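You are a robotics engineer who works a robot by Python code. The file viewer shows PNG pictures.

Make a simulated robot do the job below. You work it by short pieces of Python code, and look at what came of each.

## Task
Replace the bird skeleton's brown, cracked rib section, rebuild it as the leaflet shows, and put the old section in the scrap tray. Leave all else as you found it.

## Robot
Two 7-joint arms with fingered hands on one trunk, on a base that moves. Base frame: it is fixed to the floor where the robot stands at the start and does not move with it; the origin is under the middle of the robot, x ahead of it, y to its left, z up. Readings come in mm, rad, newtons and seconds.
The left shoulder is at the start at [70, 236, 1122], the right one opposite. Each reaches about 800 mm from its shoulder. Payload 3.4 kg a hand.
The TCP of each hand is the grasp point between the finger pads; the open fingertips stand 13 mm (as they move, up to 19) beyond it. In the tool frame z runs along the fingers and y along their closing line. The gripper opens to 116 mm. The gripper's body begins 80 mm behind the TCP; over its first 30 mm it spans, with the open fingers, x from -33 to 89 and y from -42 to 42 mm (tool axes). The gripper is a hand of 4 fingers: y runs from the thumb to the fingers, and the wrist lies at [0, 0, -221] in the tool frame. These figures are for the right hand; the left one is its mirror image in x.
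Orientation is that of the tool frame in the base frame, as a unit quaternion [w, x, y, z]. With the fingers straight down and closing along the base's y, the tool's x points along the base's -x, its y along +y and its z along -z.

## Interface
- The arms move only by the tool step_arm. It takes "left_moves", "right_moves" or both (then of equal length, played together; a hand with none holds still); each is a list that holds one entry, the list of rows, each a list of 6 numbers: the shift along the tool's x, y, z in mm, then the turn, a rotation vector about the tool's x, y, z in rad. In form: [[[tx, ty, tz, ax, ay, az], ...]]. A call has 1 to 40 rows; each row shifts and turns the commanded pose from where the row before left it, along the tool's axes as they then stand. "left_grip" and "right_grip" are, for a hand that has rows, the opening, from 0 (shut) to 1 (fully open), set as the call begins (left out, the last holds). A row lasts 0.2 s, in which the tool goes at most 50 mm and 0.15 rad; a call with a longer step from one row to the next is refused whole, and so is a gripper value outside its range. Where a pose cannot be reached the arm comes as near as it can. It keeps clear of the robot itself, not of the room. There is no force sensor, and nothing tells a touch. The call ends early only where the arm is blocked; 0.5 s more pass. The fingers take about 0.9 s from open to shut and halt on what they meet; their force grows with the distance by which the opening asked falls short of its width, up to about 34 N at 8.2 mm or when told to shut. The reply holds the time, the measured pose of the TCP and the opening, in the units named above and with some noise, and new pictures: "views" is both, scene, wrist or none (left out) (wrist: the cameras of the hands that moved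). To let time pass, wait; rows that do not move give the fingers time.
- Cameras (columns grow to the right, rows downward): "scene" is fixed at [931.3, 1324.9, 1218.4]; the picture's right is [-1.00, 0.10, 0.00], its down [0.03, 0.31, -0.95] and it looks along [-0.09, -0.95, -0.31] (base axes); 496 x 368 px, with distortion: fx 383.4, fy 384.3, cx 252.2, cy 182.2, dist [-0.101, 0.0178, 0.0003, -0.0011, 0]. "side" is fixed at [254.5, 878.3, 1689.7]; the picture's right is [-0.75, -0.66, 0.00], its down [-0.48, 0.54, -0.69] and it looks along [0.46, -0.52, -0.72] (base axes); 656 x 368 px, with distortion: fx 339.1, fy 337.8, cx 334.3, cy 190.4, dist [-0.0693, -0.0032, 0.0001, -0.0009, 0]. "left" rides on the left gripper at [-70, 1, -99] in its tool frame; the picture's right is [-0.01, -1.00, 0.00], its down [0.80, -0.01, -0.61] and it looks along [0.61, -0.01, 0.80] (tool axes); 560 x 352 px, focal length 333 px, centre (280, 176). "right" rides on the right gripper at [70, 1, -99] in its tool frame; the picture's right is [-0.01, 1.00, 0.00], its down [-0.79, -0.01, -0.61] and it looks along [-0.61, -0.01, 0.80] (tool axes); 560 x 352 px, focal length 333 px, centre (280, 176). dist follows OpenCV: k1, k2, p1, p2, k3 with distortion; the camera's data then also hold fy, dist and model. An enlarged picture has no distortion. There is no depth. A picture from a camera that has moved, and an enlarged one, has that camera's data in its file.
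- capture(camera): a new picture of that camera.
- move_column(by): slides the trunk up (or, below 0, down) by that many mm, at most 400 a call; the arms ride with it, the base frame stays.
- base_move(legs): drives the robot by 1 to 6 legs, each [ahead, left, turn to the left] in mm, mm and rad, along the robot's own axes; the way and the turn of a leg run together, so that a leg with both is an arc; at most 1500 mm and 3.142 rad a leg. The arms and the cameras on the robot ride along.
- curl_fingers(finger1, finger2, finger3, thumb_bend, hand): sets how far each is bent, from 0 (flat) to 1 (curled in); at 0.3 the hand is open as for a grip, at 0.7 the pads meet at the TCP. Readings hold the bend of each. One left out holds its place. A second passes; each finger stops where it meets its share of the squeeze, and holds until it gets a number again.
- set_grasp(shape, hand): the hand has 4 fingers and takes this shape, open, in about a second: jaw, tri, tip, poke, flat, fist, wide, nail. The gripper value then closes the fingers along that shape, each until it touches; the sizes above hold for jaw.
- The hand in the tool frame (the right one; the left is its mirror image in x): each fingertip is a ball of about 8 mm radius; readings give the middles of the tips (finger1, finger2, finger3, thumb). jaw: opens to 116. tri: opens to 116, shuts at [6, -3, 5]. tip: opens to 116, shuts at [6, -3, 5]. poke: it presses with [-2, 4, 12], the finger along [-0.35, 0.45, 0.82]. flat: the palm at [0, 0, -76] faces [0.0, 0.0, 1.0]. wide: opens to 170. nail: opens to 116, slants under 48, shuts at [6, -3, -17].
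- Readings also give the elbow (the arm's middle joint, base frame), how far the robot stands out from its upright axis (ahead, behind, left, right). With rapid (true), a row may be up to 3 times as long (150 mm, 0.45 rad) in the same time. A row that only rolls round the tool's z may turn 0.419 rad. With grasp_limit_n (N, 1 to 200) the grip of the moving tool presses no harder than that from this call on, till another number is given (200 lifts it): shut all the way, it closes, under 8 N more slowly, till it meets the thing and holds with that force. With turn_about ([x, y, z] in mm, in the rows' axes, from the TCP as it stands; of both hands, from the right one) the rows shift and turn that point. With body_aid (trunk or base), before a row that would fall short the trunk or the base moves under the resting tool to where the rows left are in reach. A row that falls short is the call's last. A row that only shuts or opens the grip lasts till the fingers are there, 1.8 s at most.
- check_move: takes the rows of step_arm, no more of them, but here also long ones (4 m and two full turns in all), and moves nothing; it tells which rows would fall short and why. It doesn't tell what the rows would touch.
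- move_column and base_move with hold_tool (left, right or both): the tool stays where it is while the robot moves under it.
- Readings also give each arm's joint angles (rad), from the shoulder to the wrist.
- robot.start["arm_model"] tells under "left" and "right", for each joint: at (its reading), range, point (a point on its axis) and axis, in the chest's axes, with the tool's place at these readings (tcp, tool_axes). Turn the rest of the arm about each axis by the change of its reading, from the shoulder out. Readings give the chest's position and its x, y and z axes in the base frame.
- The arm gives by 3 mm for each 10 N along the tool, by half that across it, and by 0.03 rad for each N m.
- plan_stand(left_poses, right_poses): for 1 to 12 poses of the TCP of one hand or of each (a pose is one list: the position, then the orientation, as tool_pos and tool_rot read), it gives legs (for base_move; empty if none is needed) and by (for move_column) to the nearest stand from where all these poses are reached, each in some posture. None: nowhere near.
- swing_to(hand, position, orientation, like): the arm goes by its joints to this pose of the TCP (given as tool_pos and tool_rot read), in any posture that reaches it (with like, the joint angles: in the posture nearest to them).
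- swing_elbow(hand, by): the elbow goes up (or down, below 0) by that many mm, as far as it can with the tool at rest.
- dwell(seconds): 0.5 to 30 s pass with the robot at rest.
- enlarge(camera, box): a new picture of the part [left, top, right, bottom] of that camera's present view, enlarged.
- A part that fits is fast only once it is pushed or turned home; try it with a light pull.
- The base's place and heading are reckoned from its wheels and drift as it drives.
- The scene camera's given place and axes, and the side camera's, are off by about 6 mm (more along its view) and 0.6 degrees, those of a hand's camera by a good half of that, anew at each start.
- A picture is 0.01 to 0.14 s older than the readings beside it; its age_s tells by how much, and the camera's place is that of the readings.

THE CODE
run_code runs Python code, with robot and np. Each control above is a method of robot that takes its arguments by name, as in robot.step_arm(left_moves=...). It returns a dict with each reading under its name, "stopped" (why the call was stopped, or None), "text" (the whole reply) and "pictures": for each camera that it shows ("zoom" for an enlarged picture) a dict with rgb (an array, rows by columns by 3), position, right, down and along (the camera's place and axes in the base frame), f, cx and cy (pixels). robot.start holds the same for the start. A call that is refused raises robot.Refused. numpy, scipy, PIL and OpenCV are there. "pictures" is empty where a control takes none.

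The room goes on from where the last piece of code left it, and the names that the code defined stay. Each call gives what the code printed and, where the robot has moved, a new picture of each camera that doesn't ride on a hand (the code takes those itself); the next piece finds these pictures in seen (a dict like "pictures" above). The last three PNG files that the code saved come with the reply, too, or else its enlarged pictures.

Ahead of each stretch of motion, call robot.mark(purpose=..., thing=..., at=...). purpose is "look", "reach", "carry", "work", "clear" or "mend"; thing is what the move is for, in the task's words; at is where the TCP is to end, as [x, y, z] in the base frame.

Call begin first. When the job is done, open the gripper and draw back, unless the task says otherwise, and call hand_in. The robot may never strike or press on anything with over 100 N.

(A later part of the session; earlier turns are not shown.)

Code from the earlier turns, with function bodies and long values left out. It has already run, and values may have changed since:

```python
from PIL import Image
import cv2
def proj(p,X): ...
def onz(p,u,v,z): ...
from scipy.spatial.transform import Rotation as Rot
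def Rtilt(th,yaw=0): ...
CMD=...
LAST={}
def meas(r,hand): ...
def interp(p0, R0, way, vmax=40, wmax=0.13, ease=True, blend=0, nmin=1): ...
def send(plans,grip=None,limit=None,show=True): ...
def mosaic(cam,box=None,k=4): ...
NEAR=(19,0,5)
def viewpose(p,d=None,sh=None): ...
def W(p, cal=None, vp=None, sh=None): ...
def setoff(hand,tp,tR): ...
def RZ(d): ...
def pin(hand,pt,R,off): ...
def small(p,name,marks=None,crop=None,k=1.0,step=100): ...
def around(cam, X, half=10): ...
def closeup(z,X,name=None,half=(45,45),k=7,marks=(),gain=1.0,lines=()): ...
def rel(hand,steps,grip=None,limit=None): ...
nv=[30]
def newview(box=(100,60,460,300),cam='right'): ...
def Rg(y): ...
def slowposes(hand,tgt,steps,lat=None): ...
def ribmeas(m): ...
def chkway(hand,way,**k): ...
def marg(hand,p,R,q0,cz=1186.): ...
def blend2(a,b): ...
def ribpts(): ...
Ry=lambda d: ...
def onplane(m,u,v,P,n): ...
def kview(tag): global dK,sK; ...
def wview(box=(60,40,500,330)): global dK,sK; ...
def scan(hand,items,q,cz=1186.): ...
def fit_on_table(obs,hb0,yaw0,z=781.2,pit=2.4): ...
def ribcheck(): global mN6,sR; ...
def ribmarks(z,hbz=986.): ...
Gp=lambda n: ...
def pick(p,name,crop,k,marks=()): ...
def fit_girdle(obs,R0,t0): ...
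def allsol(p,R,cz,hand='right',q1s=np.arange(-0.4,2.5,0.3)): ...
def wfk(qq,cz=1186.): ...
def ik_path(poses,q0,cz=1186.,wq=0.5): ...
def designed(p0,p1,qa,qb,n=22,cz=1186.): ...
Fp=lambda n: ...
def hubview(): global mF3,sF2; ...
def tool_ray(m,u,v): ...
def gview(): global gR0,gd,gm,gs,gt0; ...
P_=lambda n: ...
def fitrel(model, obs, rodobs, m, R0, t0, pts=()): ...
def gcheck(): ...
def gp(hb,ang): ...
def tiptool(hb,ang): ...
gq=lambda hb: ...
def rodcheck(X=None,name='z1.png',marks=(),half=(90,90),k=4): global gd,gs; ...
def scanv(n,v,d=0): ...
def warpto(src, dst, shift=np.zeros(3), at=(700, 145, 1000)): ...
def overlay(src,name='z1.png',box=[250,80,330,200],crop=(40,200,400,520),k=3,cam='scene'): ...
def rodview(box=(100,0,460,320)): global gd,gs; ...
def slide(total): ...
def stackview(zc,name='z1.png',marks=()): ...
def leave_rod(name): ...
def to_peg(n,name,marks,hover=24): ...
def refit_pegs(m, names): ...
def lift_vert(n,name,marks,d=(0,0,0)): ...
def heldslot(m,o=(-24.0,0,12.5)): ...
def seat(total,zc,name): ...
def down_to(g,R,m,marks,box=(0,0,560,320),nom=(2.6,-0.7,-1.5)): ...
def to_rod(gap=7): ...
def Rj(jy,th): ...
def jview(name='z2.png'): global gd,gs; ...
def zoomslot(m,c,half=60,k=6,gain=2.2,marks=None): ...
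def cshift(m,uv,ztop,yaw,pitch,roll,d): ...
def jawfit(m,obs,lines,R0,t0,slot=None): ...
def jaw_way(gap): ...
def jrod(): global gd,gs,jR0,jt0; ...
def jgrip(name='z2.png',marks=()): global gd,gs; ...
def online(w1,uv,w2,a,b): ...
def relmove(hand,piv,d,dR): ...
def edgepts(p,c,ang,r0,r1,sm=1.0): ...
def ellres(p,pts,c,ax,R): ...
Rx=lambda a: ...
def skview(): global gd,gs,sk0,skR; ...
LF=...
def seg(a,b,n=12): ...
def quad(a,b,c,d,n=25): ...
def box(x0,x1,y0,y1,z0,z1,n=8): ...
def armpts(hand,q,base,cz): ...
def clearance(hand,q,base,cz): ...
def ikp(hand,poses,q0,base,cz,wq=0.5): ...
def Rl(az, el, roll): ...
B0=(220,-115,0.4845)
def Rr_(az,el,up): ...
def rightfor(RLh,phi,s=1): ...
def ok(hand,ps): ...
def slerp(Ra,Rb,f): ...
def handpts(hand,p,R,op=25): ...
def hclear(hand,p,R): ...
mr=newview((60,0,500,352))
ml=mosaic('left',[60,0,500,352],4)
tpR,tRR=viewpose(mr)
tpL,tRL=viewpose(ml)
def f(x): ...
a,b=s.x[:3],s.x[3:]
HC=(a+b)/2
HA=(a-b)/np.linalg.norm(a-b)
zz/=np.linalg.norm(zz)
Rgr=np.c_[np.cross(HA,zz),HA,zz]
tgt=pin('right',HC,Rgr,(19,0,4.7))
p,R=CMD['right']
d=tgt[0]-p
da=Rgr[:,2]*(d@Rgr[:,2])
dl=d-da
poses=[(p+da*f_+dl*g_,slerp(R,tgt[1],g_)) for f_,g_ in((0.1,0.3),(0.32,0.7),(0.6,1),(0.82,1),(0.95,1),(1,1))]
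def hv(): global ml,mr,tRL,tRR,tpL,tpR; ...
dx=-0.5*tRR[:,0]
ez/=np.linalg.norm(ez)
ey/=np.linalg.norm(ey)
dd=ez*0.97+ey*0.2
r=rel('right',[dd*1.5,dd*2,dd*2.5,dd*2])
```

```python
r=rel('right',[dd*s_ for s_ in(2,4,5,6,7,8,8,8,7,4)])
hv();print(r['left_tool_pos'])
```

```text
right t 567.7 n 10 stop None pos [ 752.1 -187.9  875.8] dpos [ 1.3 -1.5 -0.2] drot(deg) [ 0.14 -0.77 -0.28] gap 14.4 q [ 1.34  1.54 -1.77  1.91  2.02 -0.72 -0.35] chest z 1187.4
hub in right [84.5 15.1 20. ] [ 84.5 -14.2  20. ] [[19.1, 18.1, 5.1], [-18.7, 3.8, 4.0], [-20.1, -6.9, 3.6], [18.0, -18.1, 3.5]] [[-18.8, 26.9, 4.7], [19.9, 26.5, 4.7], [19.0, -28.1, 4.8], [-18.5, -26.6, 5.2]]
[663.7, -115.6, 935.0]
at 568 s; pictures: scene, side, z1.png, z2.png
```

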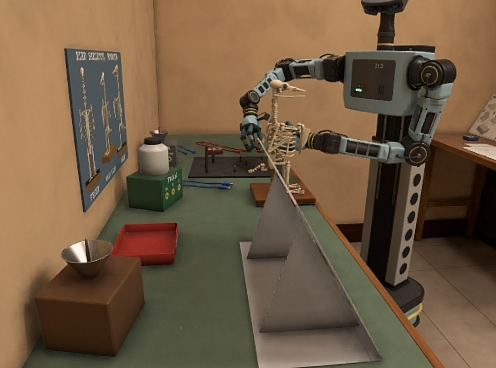

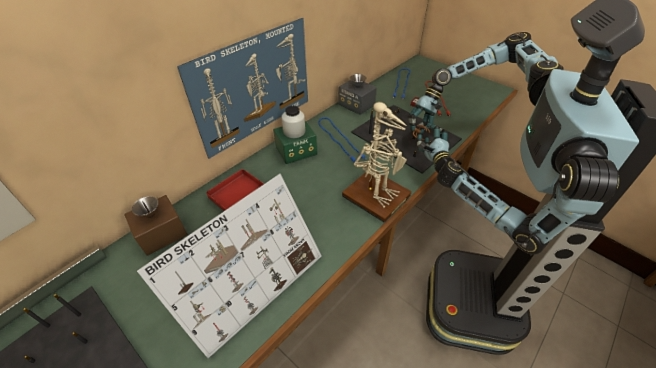

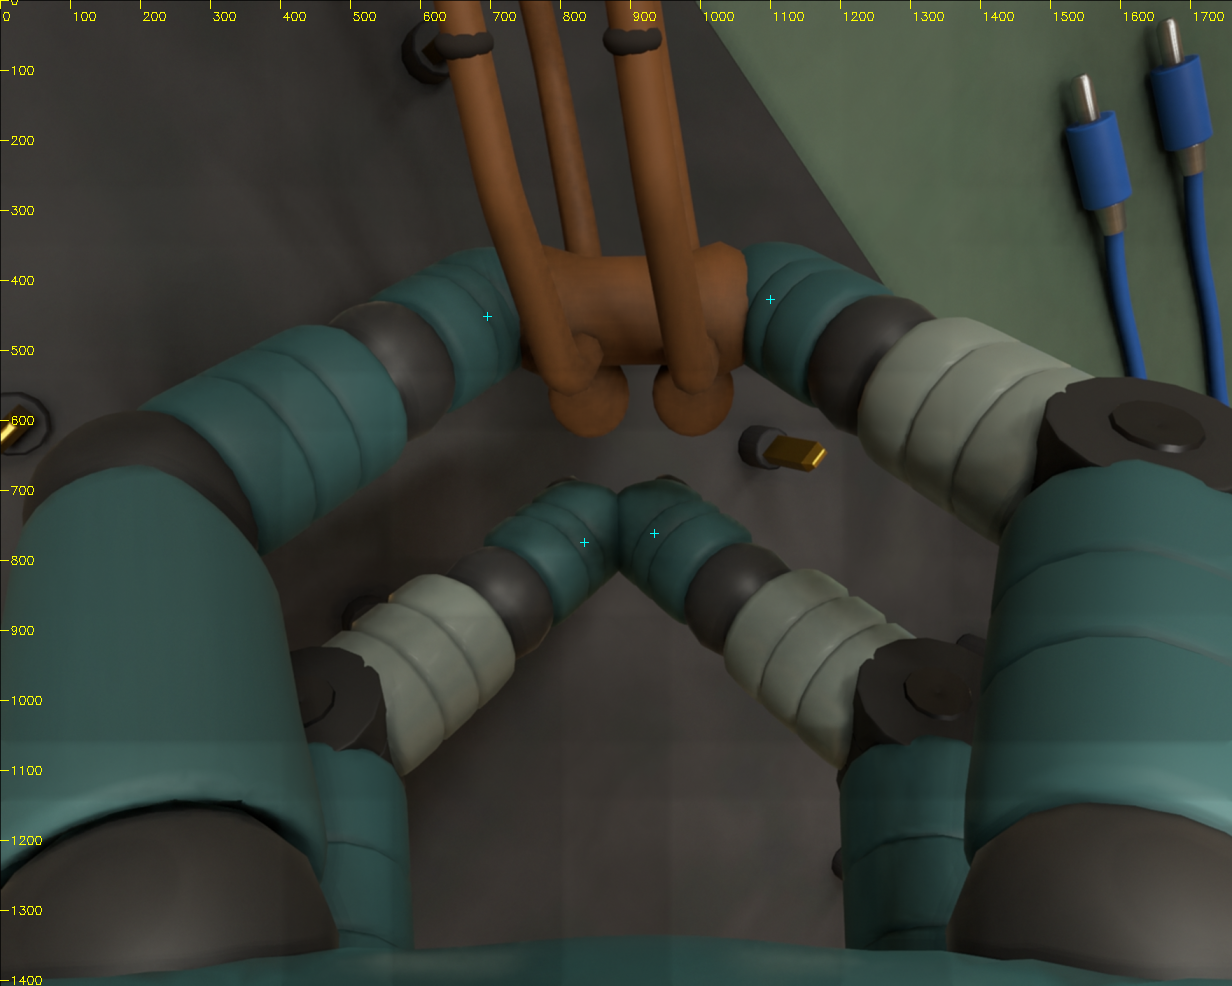

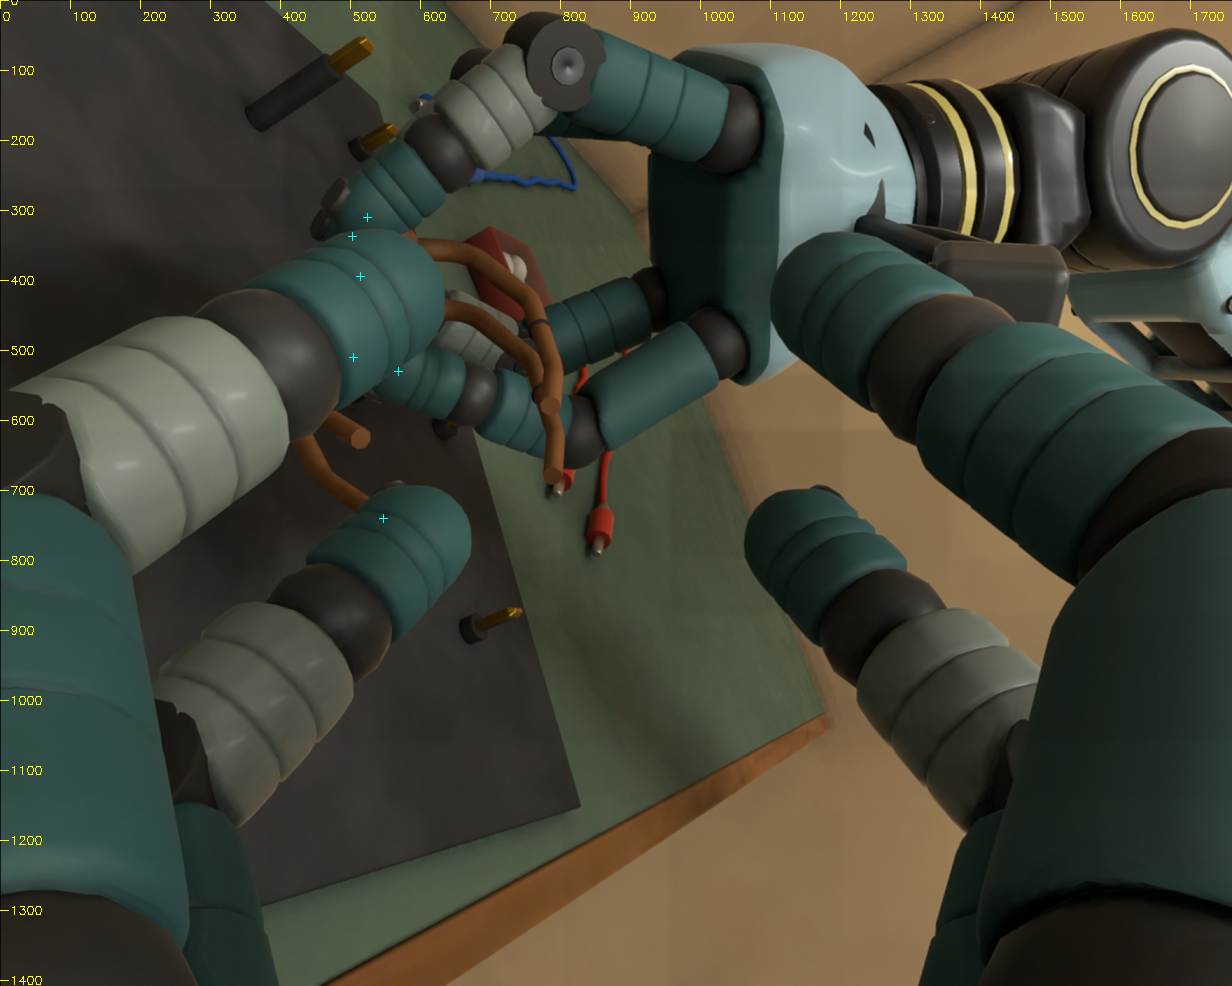

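```python
def b2w(B,p,R=None):
    Rb=RZ(np.degrees(B[2]));P=np.array([B[0],B[1],0])+Rb@np.array(p,float)
    return P if R is None else (P,Rb@R)
qR=np.array(r['right_joint angles']);qL=np.array(r['left_joint angles']);pR,RR=CMD['right'];pL,RL=CMD['left']
print('elbows',r['right_elbow'],r['left_elbow'],armpts('right',qR,B0,1187)[2][3].round())
cR=(np.array([385,-215,930.]),RZ(5)@Rtilt(22))
pc,Rc=b2w(B0,*cR);print(pc.round())
psR=interp(pR,RR,[(pR+[0,-10,25],RR),(pc,Rc)],blend=20);print(ok('right',psR))
qc,e=ikp('right',psR,qR,B0,1187)[-1];print(qc.round(2),e,armpts('right',qc,(0,0,0),1187)[2][[3,5]].round())
TT=np.array([1085,455,850.])
for B in ((360,600,0),(360,650,0),(330,620,0.15),(320,580,0.25),(320,630,0.25),(270,600,0.4845)):
    for th,yw in((40,25),(48,20)):
        Rt=RZ(yw)@Rtilt(th);p0,R0=b2w(B,*cR)
        way=[(np.array([800,335,925.]),RZ(5)@Rtilt(th)),(np.array([960,360,900.]),RZ(12)@Rtilt(th)),(TT,Rt),(TT-[0,0,30],Rt)]
        ps=[(p0,R0)]+interp(p0,R0,way,blend=40);o=ikp('right',ps,qc,B,1187);cl=[clearance('right',q,B,1187) for q,e in o]
        print(B,th,yw,'start',p0.round(),'err',round(max(e for q,e in o),1),{k:min(c[0][k] for c in cl) for k in cl[0][0]},cl[0][1],cl[-1][1],o[-1][0].round(2))
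```

```text
elbows [548.7, -519.6, 1173.7] [197.3, 80.0, 918.0] [ 547. -519. 1173.]
[ 661. -126.  930.]
ok
[ 1.48  1.3  -1.71  2.49  1.03 -1.3  -0.39] 0.0022232828298053247 [[ 168. -493. 1174.]
 [ 302. -222. 1135.]]
(360, 600, 0) 40 25 start [745. 385. 930.] err 0.0 {'leaflet': 20, 'skel': -41, 'tank': 76, 'pegs': 399, 'table': 11} [ 528.  107. 1174.] [ 681.  314. 1093.] [ 1.21  0.28 -1.58  0.64  1.51 -0.54 -1.67]
(360, 600, 0) 48 20 start [745. 385. 930.] err 0.8 {'leaflet': 20, 'skel': -36, 'tank': 77, 'pegs': 382, 'table': 9} [ 528.  107. 1174.] [ 673.  289. 1089.] [ 1.2   0.38 -1.67  0.84  1.12 -0.36 -1.15]
(360, 650, 0) 40 25 start [745. 435. 930.] err 0.0 {'leaflet': -10, 'skel': -6, 'tank': 77, 'pegs': 414, 'table': 11} [ 528.  157. 1174.] [ 675.  339. 1093.] [ 1.21  0.38 -1.55  0.65  1.63 -0.55 -1.83]
(360, 650, 0) 48 20 start [745. 435. 930.] err 0.0 {'leaflet': -10, 'skel': -3, 'tank': 77, 'pegs': 414, 'table': 9} [ 528.  157. 1174.] [ 671.  316. 1105.] [ 1.27  0.46 -1.84  0.85  1.44 -0.26 -1.35]
(330, 620, 0.15) 40 25 start [743. 465. 930.] err 0.0 {'leaflet': -7, 'skel': -20, 'tank': 76, 'pegs': 414, 'table': 11} [ 569.  158. 1174.] [ 681.  321. 1099.] [ 1.21  0.52 -1.59  0.72  1.6  -0.51 -1.71]
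(330, 620, 0.15) 48 20 start [743. 465. 930.] err 4.5 {'leaflet': -7, 'skel': -8, 'tank': 78, 'pegs': 384, 'table': 9} [ 569.  158. 1174.] [ 656.  302. 1058.] [ 0.97  0.57 -1.16  0.9   1.01 -0.48 -1.4 ]
(320, 580, 0.25) 40 25 start [746. 467. 930.] err 4.3 {'leaflet': -7, 'skel': -37, 'tank': 76, 'pegs': 369, 'table': 11} [ 604.  144. 1174.] [ 678.  293. 1065.] [ 0.98  0.58 -1.07  0.84  1.11 -0.67 -1.57]
(320, 580, 0.25) 48 20 start [746. 467. 930.] err 13.2 {'leaflet': -6, 'skel': -23, 'tank': 77, 'pegs': 351, 'table': 9} [ 604.  144. 1174.] [ 655.  284. 1032.] [ 0.79  0.58 -0.83  0.99  0.75 -0.59 -1.35]
(320, 630, 0.25) 40 25 start [746. 517. 930.] err 4.7 {'leaflet': -7, 'skel': -6, 'tank': 77, 'pegs': 404, 'table': 11} [ 604.  194. 1174.] [ 670.  321. 1064.] [ 0.94  0.66 -0.99  0.85  1.2  -0.67 -1.72]
(320, 630, 0.25) 48 20 start [746. 517. 930.] err 12.0 {'leaflet': -4, 'skel': -6, 'tank': 78, 'pegs': 390, 'table': 9} [ 604.  194. 1174.] [ 647.  310. 1036.] [ 0.76  0.67 -0.79  1.    0.91 -0.56 -1.51]
(270, 600, 0.4845) 40 25 start [711. 589. 930.] err 57.4 {'leaflet': -9, 'skel': -5, 'tank': 77, 'pegs': 414, 'table': 50} [ 648.  242. 1174.] [ 702.  369. 1249.] [-1.15  2.48  0.    1.28  1.39  0.11 -0.42]
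(270, 600, 0.4845) 48 20 start [711. 589. 930.] err 57.0 {'leaflet': -6, 'skel': -6, 'tank': 77, 'pegs': 414, 'table': 52} [ 648.  242. 1174.] [ 702.  366. 1248.] [-1.15  2.47 -0.    1.34 -0.75 -0.19  1.78]
at 568 s; pictures: scene, side
```

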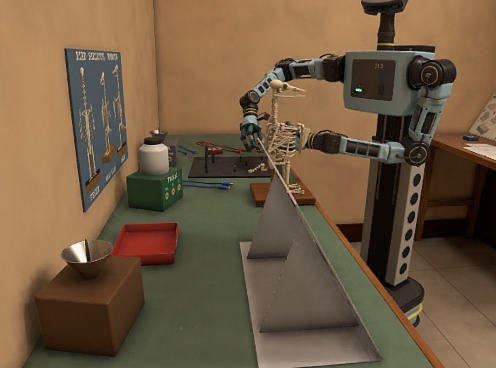

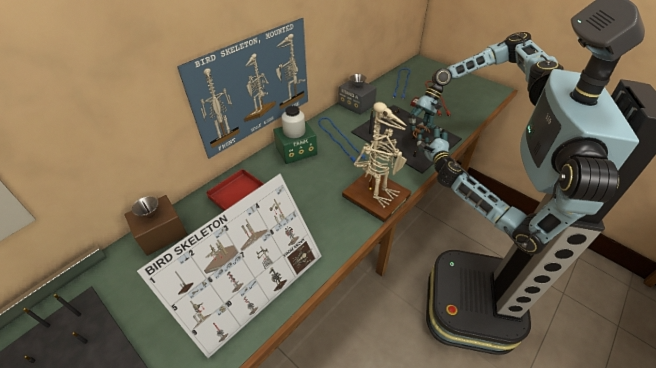

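```python
P0=robot.start['pictures'];print(P0.keys())
ims=[]
for k_ in('left','right'):
    p_=dict(P0[k_]);im=cv2.resize(p_['rgb'],None,fx=2,fy=2,interpolation=cv2.INTER_CUBIC)
    print(k_,p_['position'],p_['along'])
    for x in(-300,-100,100,300):
        for y in(300,600,900,1100):
            d=np.array([x,y,0.])-p_['position'];zz_=d@p_['along']
            if zz_>0:
                u=p_['cx']+p_['f']*(d@p_['right'])/zz_;v=p_['cy']+p_['f']*(d@p_['down'])/zz_
                cv2.putText(im,'%d,%d'%(x,y),(int(2*u),int(2*v)),0,0.4,(0,255,255),1);cv2.circle(im,(int(2*u),int(2*v)),2,(0,255,255),-1)
    ims.append(im)
Image.fromarray(np.vstack(ims)).save('z1.png')
```

```text
dict_keys(['scene', 'right', 'left', 'side'])
left [ 440.   298.8 1249.5] [-0.61 -0.01 -0.8 ]
right [ 487.6 -117.6 1280.9] [ 0.61 -0.01 -0.79]
at 568 s; pictures: z1.png
```

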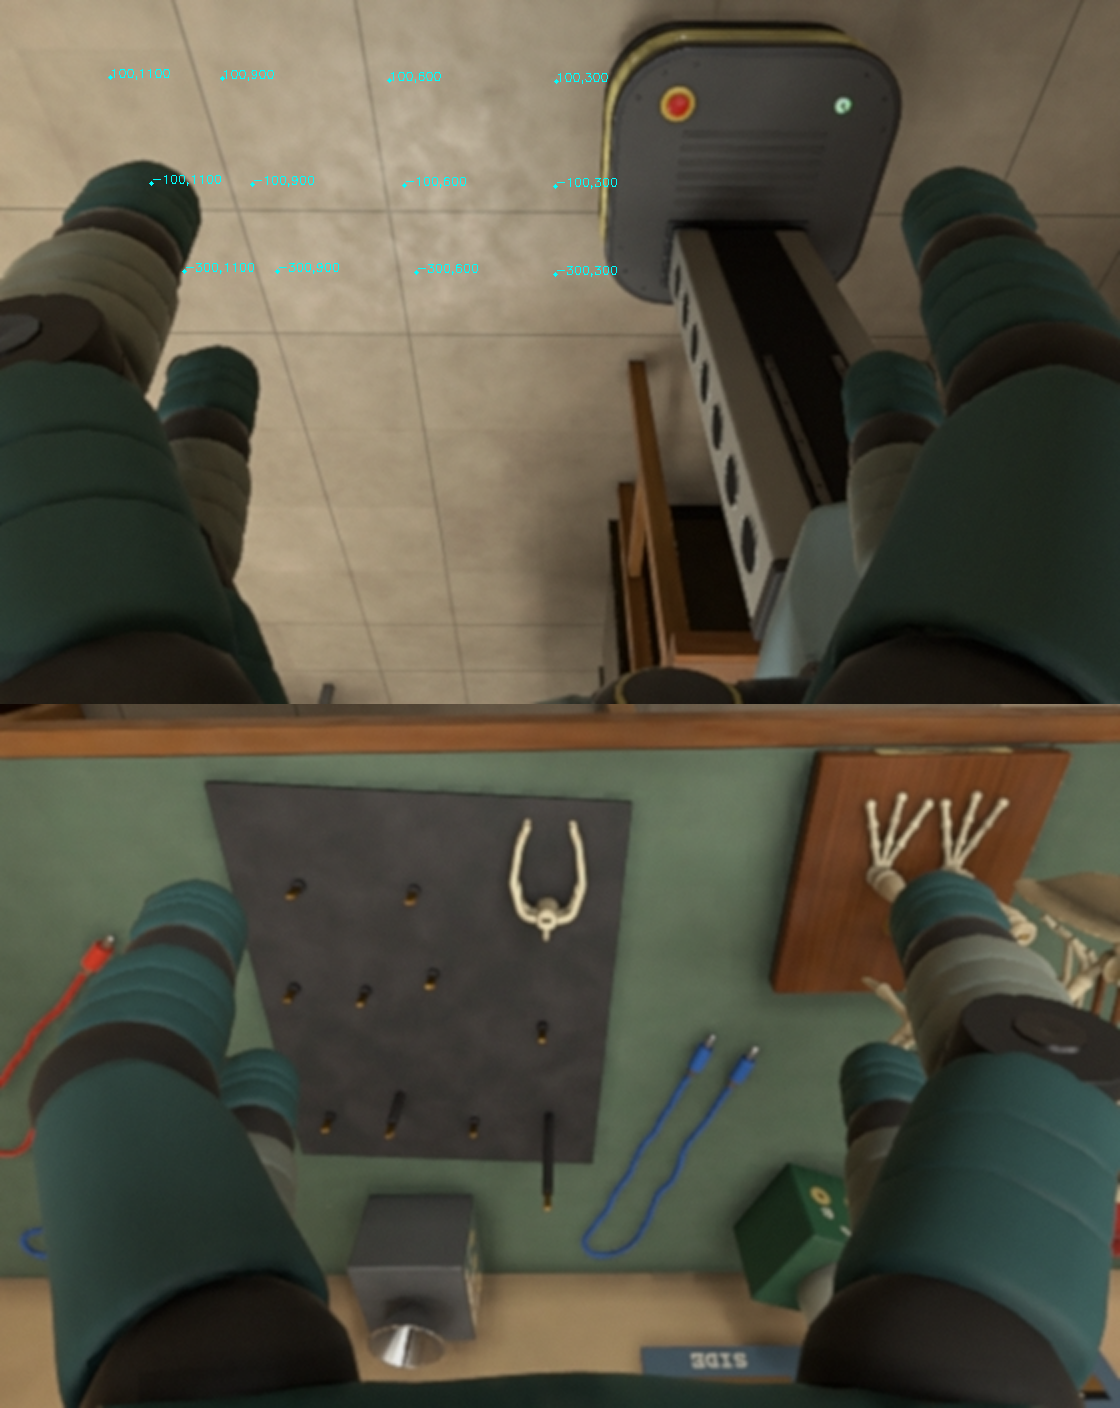

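```python
pl_,Rl_=b2w(B0,(255,150,960),Rl(-50,0,0));print(pl_.round())
psL=interp(pL,RL,[(np.array([590,-55,945.]),Rl(-44,0,-40)),(np.array([470,50,960.]),Rl(-38,0,-5)),(pl_,Rl_)],blend=30)
psR=interp(pR,RR,[(pR+[6,-6,6],RR),(pR+[0,-6,45],RR)],nmin=6)
print(len(psL),ok('left',psL),ok('right',psR),min(hclear('left',*a_)['skel'] for a_ in psL))
qc,_=ikp('right',psR,qR,B0,1187)[-1]
Rb=RZ(np.degrees(B0[2]));cR=(Rb.T@(psR[-1][0]-[220,-118,0]),Rb.T@psR[-1][1]);print(cR[0].round())
ql=ikp('left',psL,qL,B0,1187)[-1];print(ql)
for BB,BF,ty in(((80,630,0),(370,630,0),350),((80,660,0),(380,660,0),360),((80,680,-0.1),(400,680,-0.1),360)):
    legs=[B0,(85,90,0.1),BB]
    cl=[clearance('right',qc,np.array(legs[i])*(1-t_)+np.array(legs[i+1])*t_,1187)[0] for i in(0,1) for t_ in np.linspace(0,1,15)];print('drive',{k:min(c[k] for c in cl) for k in cl[0]})
    for th,yw in((35,12),(42,12)):
        Rt=RZ(yw)@Rtilt(th);p0,R0=b2w(BB,*cR);thr=np.array([1075-(BF[0]-BB[0]),ty,905.])
        ps=interp(p0,R0,[(thr,Rt)]);o=ikp('right',ps,qc,BB,1187);cl=[clearance('right',q,BB,1187)[0] for q,e in o];qe=o[-1][0]
        print(BB,th,'ext',round(max(e for q,e in o),1),{k:min(c[k] for c in cl) for k in cl[0]},qe.round(2))
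        cl=[clearance('right',qe,np.array(BB)*(1-t_)+np.array(BF)*t_,1187) for t_ in np.linspace(0,1,15)];print('   in',{k:min(c[0][k] for c in cl) for k in cl[0][0]},cl[-1][1])
        Rf=RZ(25)@Rtilt(th);ps=interp(np.array([1075,ty,905.]),Rt,[(np.array([1090,455,880.]),Rf),(np.array([1090,455,825.]),Rf)],vmax=20);o=ikp('right',ps,qe,BF,1187);cl=[clearance('right',q,BF,1187) for q,e in o]
        print('   fin',round(max(e for q,e in o),1),{k:min(c[0][k] for c in cl) for k in cl[0][0]},cl[-1][1],o[-1][0].round(2))
```

```text
[376. 137. 960.]
13 ok ok 78
[ 435. -313.  921.]
(array([-0.82, -0.4 ,  0.58,  2.51, -1.45,  1.6 , -3.  ]), np.float64(27.631481203858034))
drive {'leaflet': 218, 'skel': 24, 'tank': 339, 'pegs': 74, 'table': 96}
(80, 630, 0) 35 ext 0.0 {'leaflet': 42, 'skel': 39, 'tank': 210, 'pegs': 404, 'table': 93} [ 1.46  0.68 -1.73  1.05  1.47 -0.73 -1.33]
   in {'leaflet': 42, 'skel': 27, 'tank': 47, 'pegs': 408, 'table': 98} [ 665.  243. 1157.]
   fin 0.0 {'leaflet': 41, 'skel': 31, 'tank': 52, 'pegs': 430, 'table': 18} [ 693.  338. 1104.] [ 1.26  0.31 -1.63  0.61  1.63 -0.64 -1.75]
(80, 630, 0) 42 ext 0.0 {'leaflet': 43, 'skel': 39, 'tank': 211, 'pegs': 404, 'table': 91} [ 1.44  0.76 -1.76  1.18  1.33 -0.58 -1.19]
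   in {'leaflet': 43, 'skel': 10, 'tank': 43, 'pegs': 407, 'table': 96} [ 653.  226. 1155.]
   fin 0.0 {'leaflet': 55, 'skel': 14, 'tank': 48, 'pegs': 427, 'table': 16} [ 684.  309. 1100.] [ 1.24  0.41 -1.66  0.79  1.57 -0.47 -1.65]
drive {'leaflet': 200, 'skel': 22, 'tank': 339, 'pegs': 74, 'table': 96}
(80, 660, 0) 35 ext 0.0 {'leaflet': 33, 'skel': 54, 'tank': 222, 'pegs': 422, 'table': 93} [ 1.46  0.75 -1.72  1.1   1.47 -0.73 -1.35]
   in {'leaflet': 33, 'skel': 41, 'tank': 54, 'pegs': 418, 'table': 98} [ 664.  257. 1158.]
   fin 0.0 {'leaflet': 43, 'skel': 44, 'tank': 58, 'pegs': 439, 'table': 18} [ 695.  335. 1107.] [ 1.27  0.43 -1.64  0.74  1.63 -0.63 -1.74]
(80, 660, 0) 42 ext 0.0 {'leaflet': 36, 'skel': 55, 'tank': 224, 'pegs': 422, 'table': 91} [ 1.44  0.82 -1.75  1.22  1.34 -0.57 -1.22]
   in {'leaflet': 33, 'skel': 26, 'tank': 50, 'pegs': 417, 'table': 96} [ 651.  241. 1155.]
   fin 0.0 {'leaflet': 53, 'skel': 29, 'tank': 55, 'pegs': 436, 'table': 16} [ 684.  312. 1103.] [ 1.24  0.52 -1.67  0.88  1.58 -0.46 -1.67]
drive {'leaflet': 238, 'skel': 46, 'tank': 339, 'pegs': 74, 'table': 96}
(80, 680, -0.1) 35 ext 0.0 {'leaflet': 40, 'skel': 52, 'tank': 241, 'pegs': 418, 'table': 92} [ 1.45  0.65 -1.71  1.05  1.51 -0.73 -1.43]
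   in {'leaflet': 33, 'skel': 56, 'tank': 54, 'pegs': 417, 'table': 98} [ 660.  272. 1155.]
   fin 0.0 {'leaflet': 35, 'skel': 59, 'tank': 58, 'pegs': 439, 'table': 18} [ 691.  351. 1104.] [ 1.26  0.33 -1.62  0.68  1.65 -0.65 -1.83]
(80, 680, -0.1) 42 ext 0.0 {'leaflet': 43, 'skel': 53, 'tank': 242, 'pegs': 418, 'table': 90} [ 1.43  0.73 -1.74  1.17  1.4  -0.57 -1.32]
   in {'leaflet': 34, 'skel': 39, 'tank': 50, 'pegs': 417, 'table': 96} [ 646.  255. 1152.]
   fin 0.0 {'leaflet': 48, 'skel': 42, 'tank': 55, 'pegs': 436, 'table': 16} [ 679.  327. 1099.] [ 1.23  0.42 -1.64  0.83  1.62 -0.49 -1.78]
at 568 s; pictures: scene, side
```

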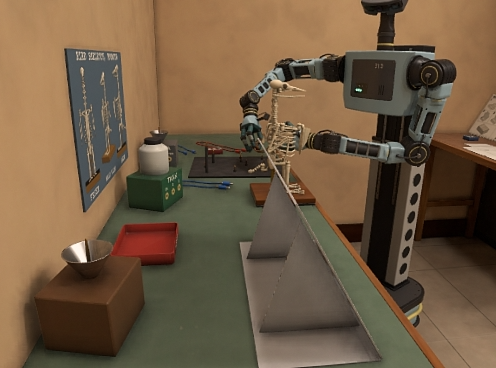

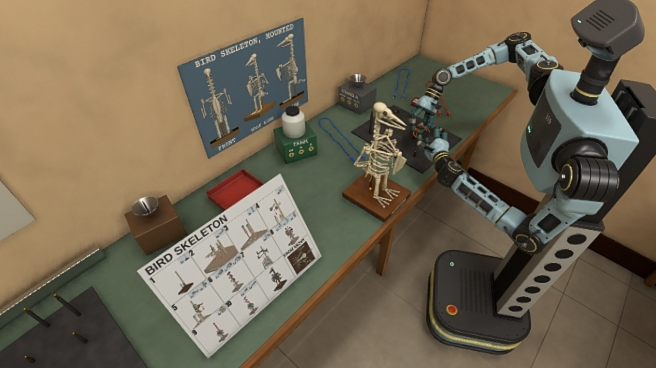

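```python
robot.mark(purpose='carry',thing='brown, cracked rib section',at=[1090,455,825])
r=send({'left':psL,'right':psR},limit=9)
print(r['right_fingertips'],r['left_elbow'],r['right_elbow'],r['stands out'])
mr=newview((100,0,460,300));small(mr,'z1.png',k=0.6);
```

```text
left t 572.1 n 13 stop None pos [371.9 134.  960.6] dpos [-3.9 -2.5  0.6] drot(deg) [-0.14  0.11 -0.11] gap 37.6 q [-0.05  1.71 -1.36  2.48 -2.19 -0.93 -2.05] chest z 1187.2
right t 572.1 n 13 stop None pos [ 750.3 -192.3  921.4] dpos [-0.5  0.1  0.4] drot(deg) [ 0.16 -0.63 -0.35] gap 14.4 q [ 1.4   1.61 -1.69  1.97  2.01 -0.84 -0.28] chest z 1187.2
[[19.6, 19.8, 3.9], [-18.6, 4.1, 4.4], [-18.7, -9.2, 4.4], [18.0, -18.1, 3.5]] [47.6, 369.9, 1195.0] [532.8, -527.1, 1179.3] [478.0, 263.0, 577.0, 570.0]
at 572 s; pictures: scene, side, z1.png
```

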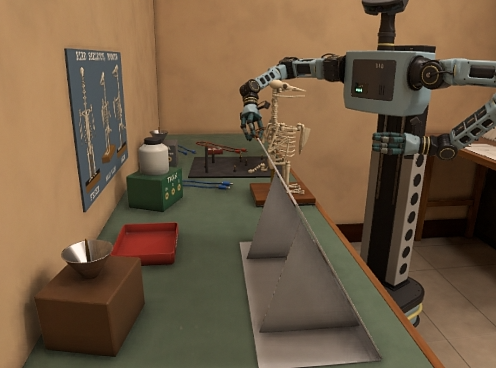

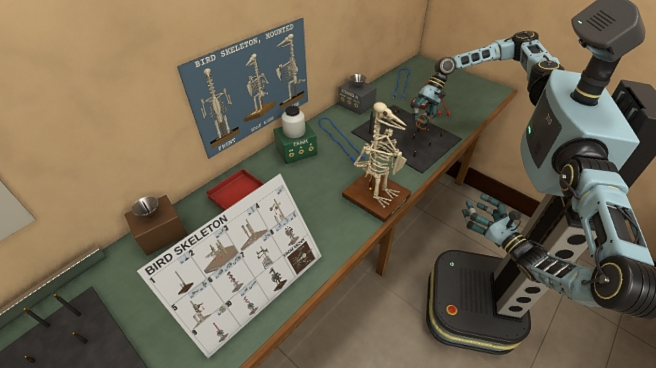

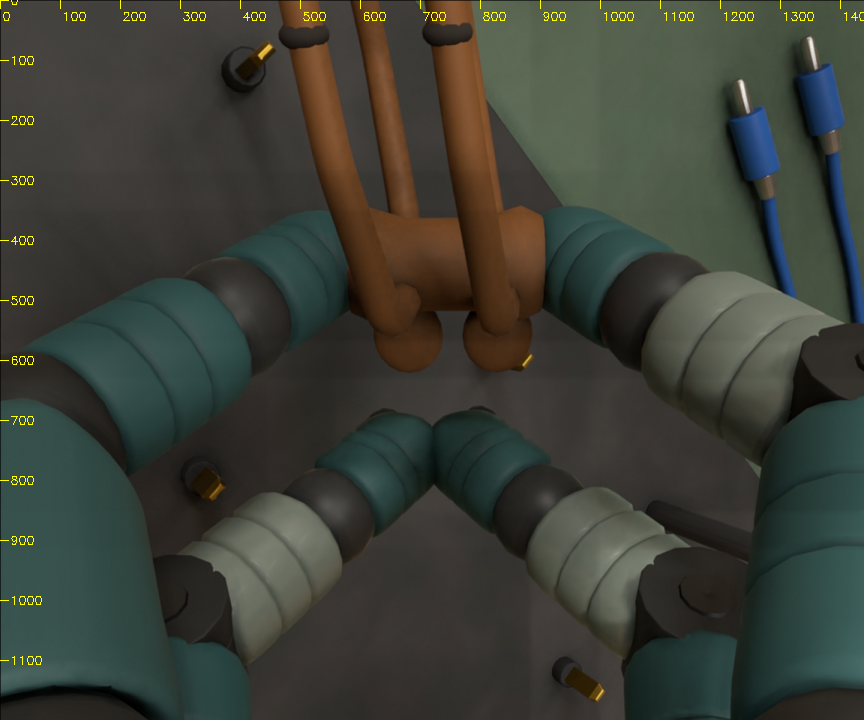

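```python
def Vm(t): return np.eye(2) if abs(t)<1e-6 else np.array([[np.sin(t),-(1-np.cos(t))],[1-np.cos(t),np.sin(t)]])/t
def leg(A,B):
    t=B[2]-A[2];v=np.linalg.solve(RZ(np.degrees(A[2]))[:2,:2]@Vm(t),np.array(B[:2])-A[:2]);return [float(v[0]),float(v[1]),float(t)]
def along(A,l,f): return np.r_[np.array(A[:2])+RZ(np.degrees(A[2]))[:2,:2]@Vm(l[2]*f)@np.array(l[:2])*f,A[2]+l[2]*f]
A=np.array(r['robot x, y, heading']);B1=np.array([45,110,-0.1]);BB=np.array([40,675,-0.1])
l1,l2=leg(A,B1),leg(B1,BB);print(l1,l2)
qR=np.array(r['right_joint angles']);qL=np.array(r['left_joint angles'])
for S,l in((A,l1),(B1,l2)):
    for h_,q in(('right',qR),('left',qL)):
        cl=[clearance(h_,q,along(S,l,f_),1187)[0] for f_ in np.linspace(0,1,25)];print(h_,{k:min(c[k] for c in cl) for k in cl[0]})
mins=min(clearance('right',qR,along(S,l,f_),1187)[0]['skel'] for S,l in((A,l1),(B1,l2)) for f_ in np.linspace(0,1,25))
assert mins>50
relR=(RZ(np.degrees(A[2])).T@(CMD['right'][0]-[A[0],A[1],0]),RZ(np.degrees(A[2])).T@CMD['right'][1])
relL=(RZ(np.degrees(A[2])).T@(CMD['left'][0]-[A[0],A[1],0]),RZ(np.degrees(A[2])).T@CMD['left'][1])
r=robot.base_move(legs=[l1,l2]);print(r['stopped'],r['t'],r['robot x, y, heading'],r['right_tool_pos'],r['right_fingertips'])
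def rebase():
    Bn=r['robot x, y, heading']
    CMD['right']=list(b2w(Bn,*relR));CMD['left']=list(b2w(Bn,*relL));LAST['right']=LAST['left']=r
    for h_ in('right','left'):
        p_,R_=meas(r,h_);print(h_,(p_-CMD[h_][0]).round(1),np.degrees(Rot.from_matrix(R_@CMD[h_][1].T).as_rotvec()).round(2))
rebase()
mr=newview((0,0,560,352));small(mr,'z1.png',k=0.6);
```

```text
[-130.3364562534247, 260.83521420578546, -0.584] [-61.380901231848036, 561.6781862988504, 0.0]
right {'leaflet': 610, 'skel': 218, 'tank': 343, 'pegs': 74, 'table': 96}
left {'leaflet': 392, 'skel': 211, 'tank': 622, 'pegs': 424, 'table': 999}
right {'leaflet': 273, 'skel': 113, 'tank': 524, 'pegs': 237, 'table': 999}
left {'leaflet': 351, 'skel': 272, 'tank': 665, 'pegs': 536, 'table': 999}
None 577.8 [31.2, 654.2, -0.089] [436.4, 303.2, 920.0] [[19.6, 19.8, 3.9], [-18.6, 4.1, 4.4], [-18.7, -9.2, 4.4], [18.0, -18.1, 3.5]]
right [-0.3 -0.7 -1. ] [-0.34 -0.71 -0.24]
left [-5.5  0.6  0.6] [ 0.04  0.07 -0.2 ]
at 578 s; pictures: scene, side, z1.png
```

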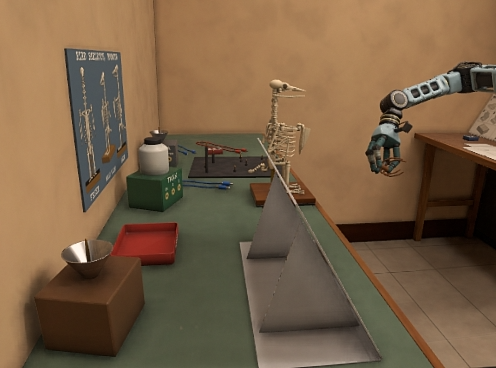

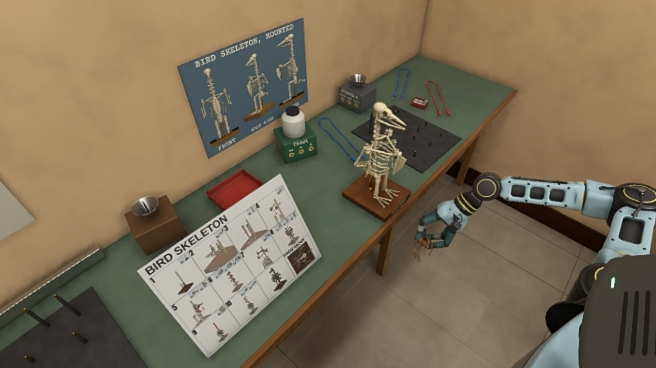

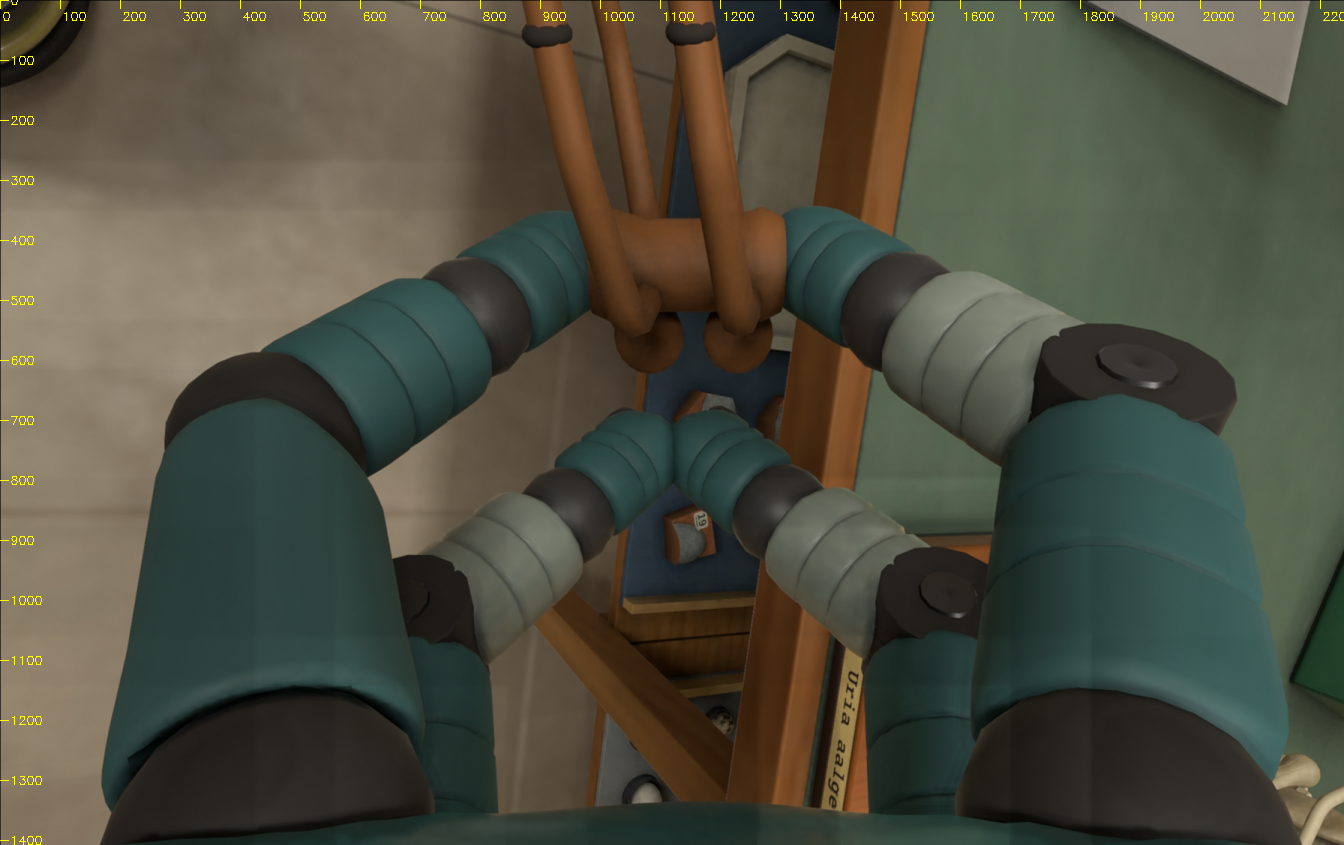

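```python
w=W(mr)
for z_ in(0,60,120): print(z_,[onz(w,u,v,z_).round() for u,v in((1128,130),(1030,950),(985,1330))])
print('leaflet corner',onz(w,2146,173,785).round(1),LF['BR'].round(1),'edge',onz(w,1545,10,783).round(),onz(w,1428,860,783).round())
tpR,tRR=viewpose(mr);Xh=tpR+tRR@NEAR
gs=around('scene',Xh);gd=around('side',Xh)
mk=[tpR+tRR@np.array(t) for t in r['right_fingertips']]
Image.fromarray(np.hstack([closeup(z,Xh,None,half=(120,110),k=3.5,gain=1.3,marks=mk) for z in(gs,gd)])).save('z1.png')
ml=mosaic('left',[0,0,560,352],2);ml['view']='Lx';small(ml,'z2.png',k=1.2);
print([proj(W(z),P).round(1) for z in(gs,gd) for P in mk])
```

```text
0 [array([885., 653.,   0.]), array([894., -51.,   0.]), array([ 899., -417.,    0.])]
60 [array([855., 633.,  60.]), array([864., -30.,  60.]), array([ 869., -374.,   60.])]
120 [array([825., 613., 120.]), array([833.,  -9., 120.]), array([ 838., -332.,  120.])]
leaflet corner [861.3 475.8 785. ] [672.  467.3 785. ] edge [599. 447. 783.] [607. 245. 783.]
[array([216.3, 168.7]), array([180.9, 194.2]), array([199.4, 204.6]), array([267.9, 199.2]), array([295.3, 156.6]), array([324.5, 139.6]), array([345.1, 157.7]), array([356.9, 207.9])]
at 578 s; pictures: z1.png, z2.png
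```

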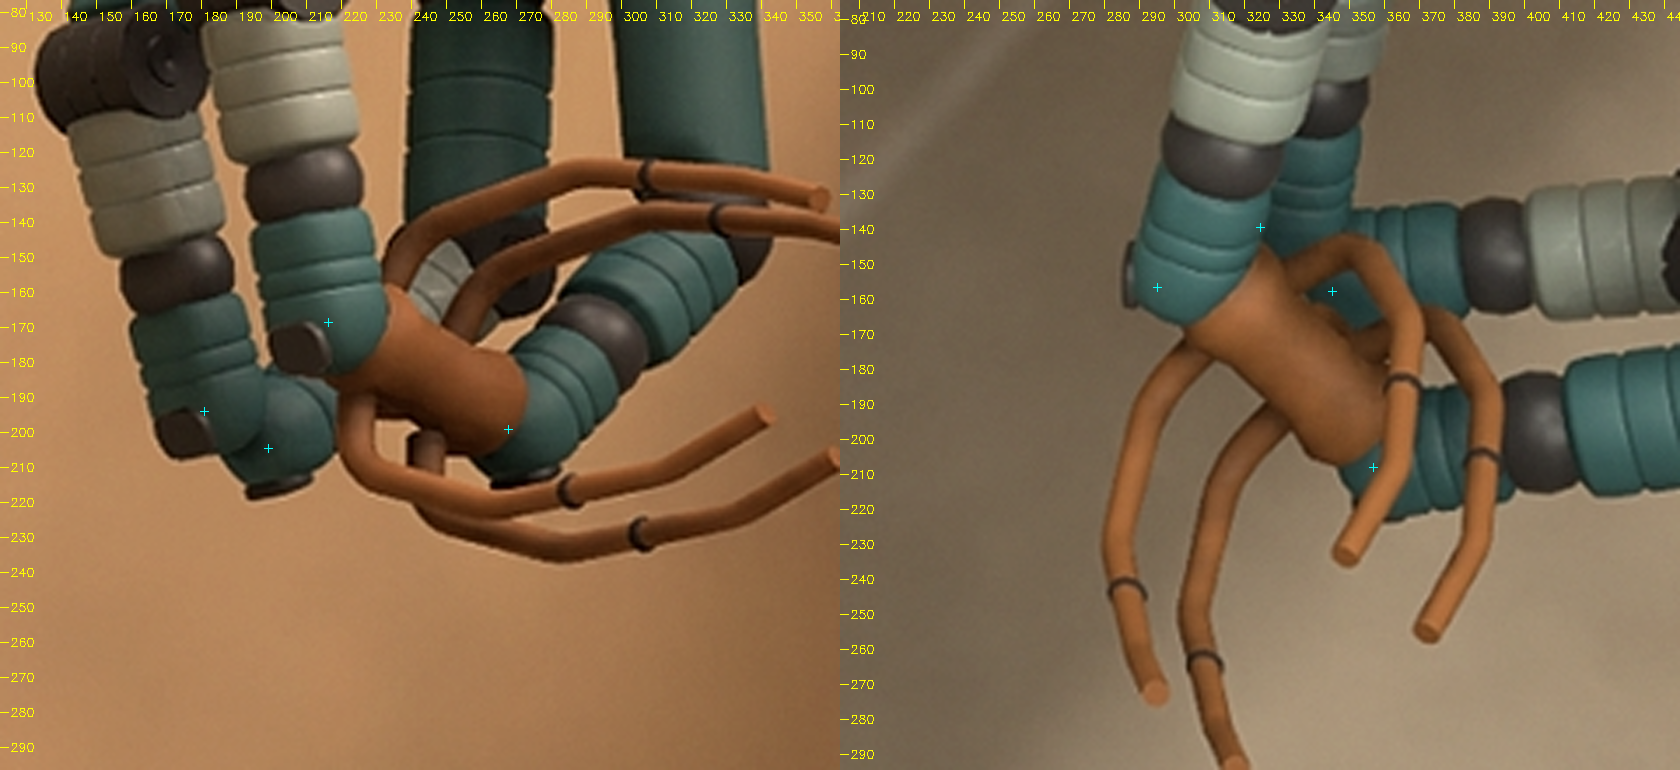

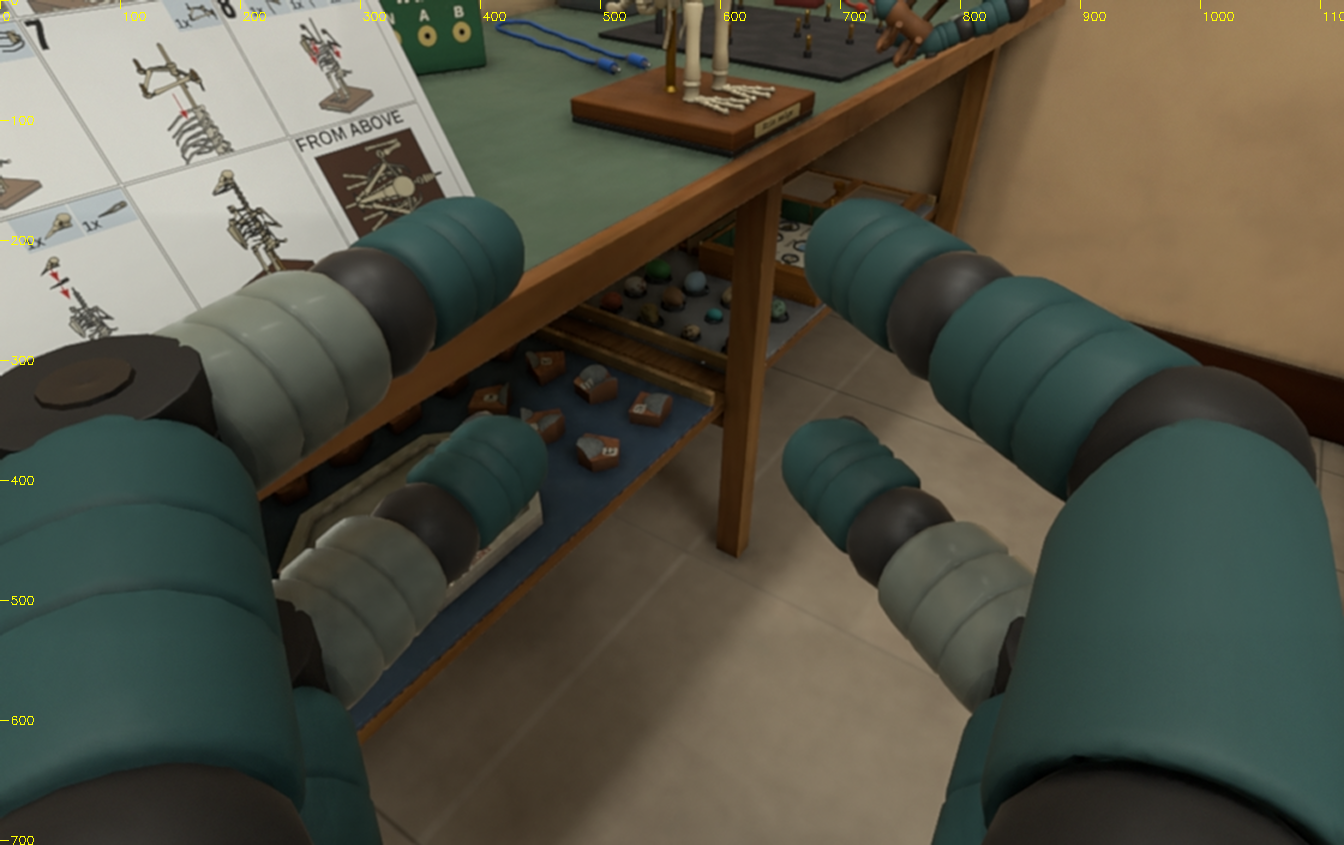

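```python
DR=np.array([2.5,-5.5,0]);A=np.array(r['robot x, y, heading']);At=A+DR;BF=np.array([385,672,-0.1])
qR=np.array(r['right_joint angles']);p0,R0=CMD['right']
Rt=RZ(12)@Rtilt(37);thr=np.array([1072-(BF[0]-At[0]),345,905.])
ps=interp(p0,R0,[(thr-DR,Rt)],vmax=32,wmax=0.11);print(len(ps),ok('right',ps))
o=ikp('right',ps,qR,A,1187);cl=[clearance('right',q,At,1187)[0] for q,e in o];qe=o[-1][0]
print('ext',round(max(e for q,e in o),1),{k:min(c[k] for c in cl) for k in cl[0]},qe.round(2))
l3=leg(At,BF);cl=[clearance('right',qe,along(At,l3,t_),1187) for t_ in np.linspace(0,1,20)];print('in',{k:min(c[0][k] for c in cl) for k in cl[0][0]},cl[-1][1])
assert ok('right',ps)=='ok'
r=send({'right':ps});qR=np.array(r['right_joint angles']);qL=np.array(r['left_joint angles'])
for h_,q in(('right',qR),('left',qL)):
    cl=[clearance(h_,q,along(At,l3,t_),1187) for t_ in np.linspace(0,1,20)];print(h_,'in',{k:min(c[0][k] for c in cl) for k in cl[0][0]},cl[-1][1])
mr=newview((0,0,560,352));small(mr,'z1.png',k=0.6);
```

```text
17 ok
ext 0.0 {'leaflet': 62, 'skel': 43, 'tank': 270, 'pegs': 406, 'table': 92} [ 1.44  0.63 -1.71  1.04  1.47 -0.7  -1.39]
in {'leaflet': 44, 'skel': 47, 'tank': 53, 'pegs': 412, 'table': 97} [ 649.  269. 1152.]
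right t 581.9 n 17 stop None pos [718.7 349.4 907.4] dpos [ 0.5 -1.1  2.4] drot(deg) [-0.46 -0.57 -0.31] gap 14.4 q [ 1.43  0.66 -1.67  1.08  1.41 -0.71 -1.36] chest z 1185.9
right in {'leaflet': 48, 'skel': 41, 'tank': 52, 'pegs': 409, 'table': 103} [ 643.  262. 1151.]
left in {'leaflet': 66, 'skel': 540, 'tank': 657, 'pegs': 906, 'table': 128} [ 509. 1172. 1199.]
at 582 s; pictures: scene, side, z1.png
```

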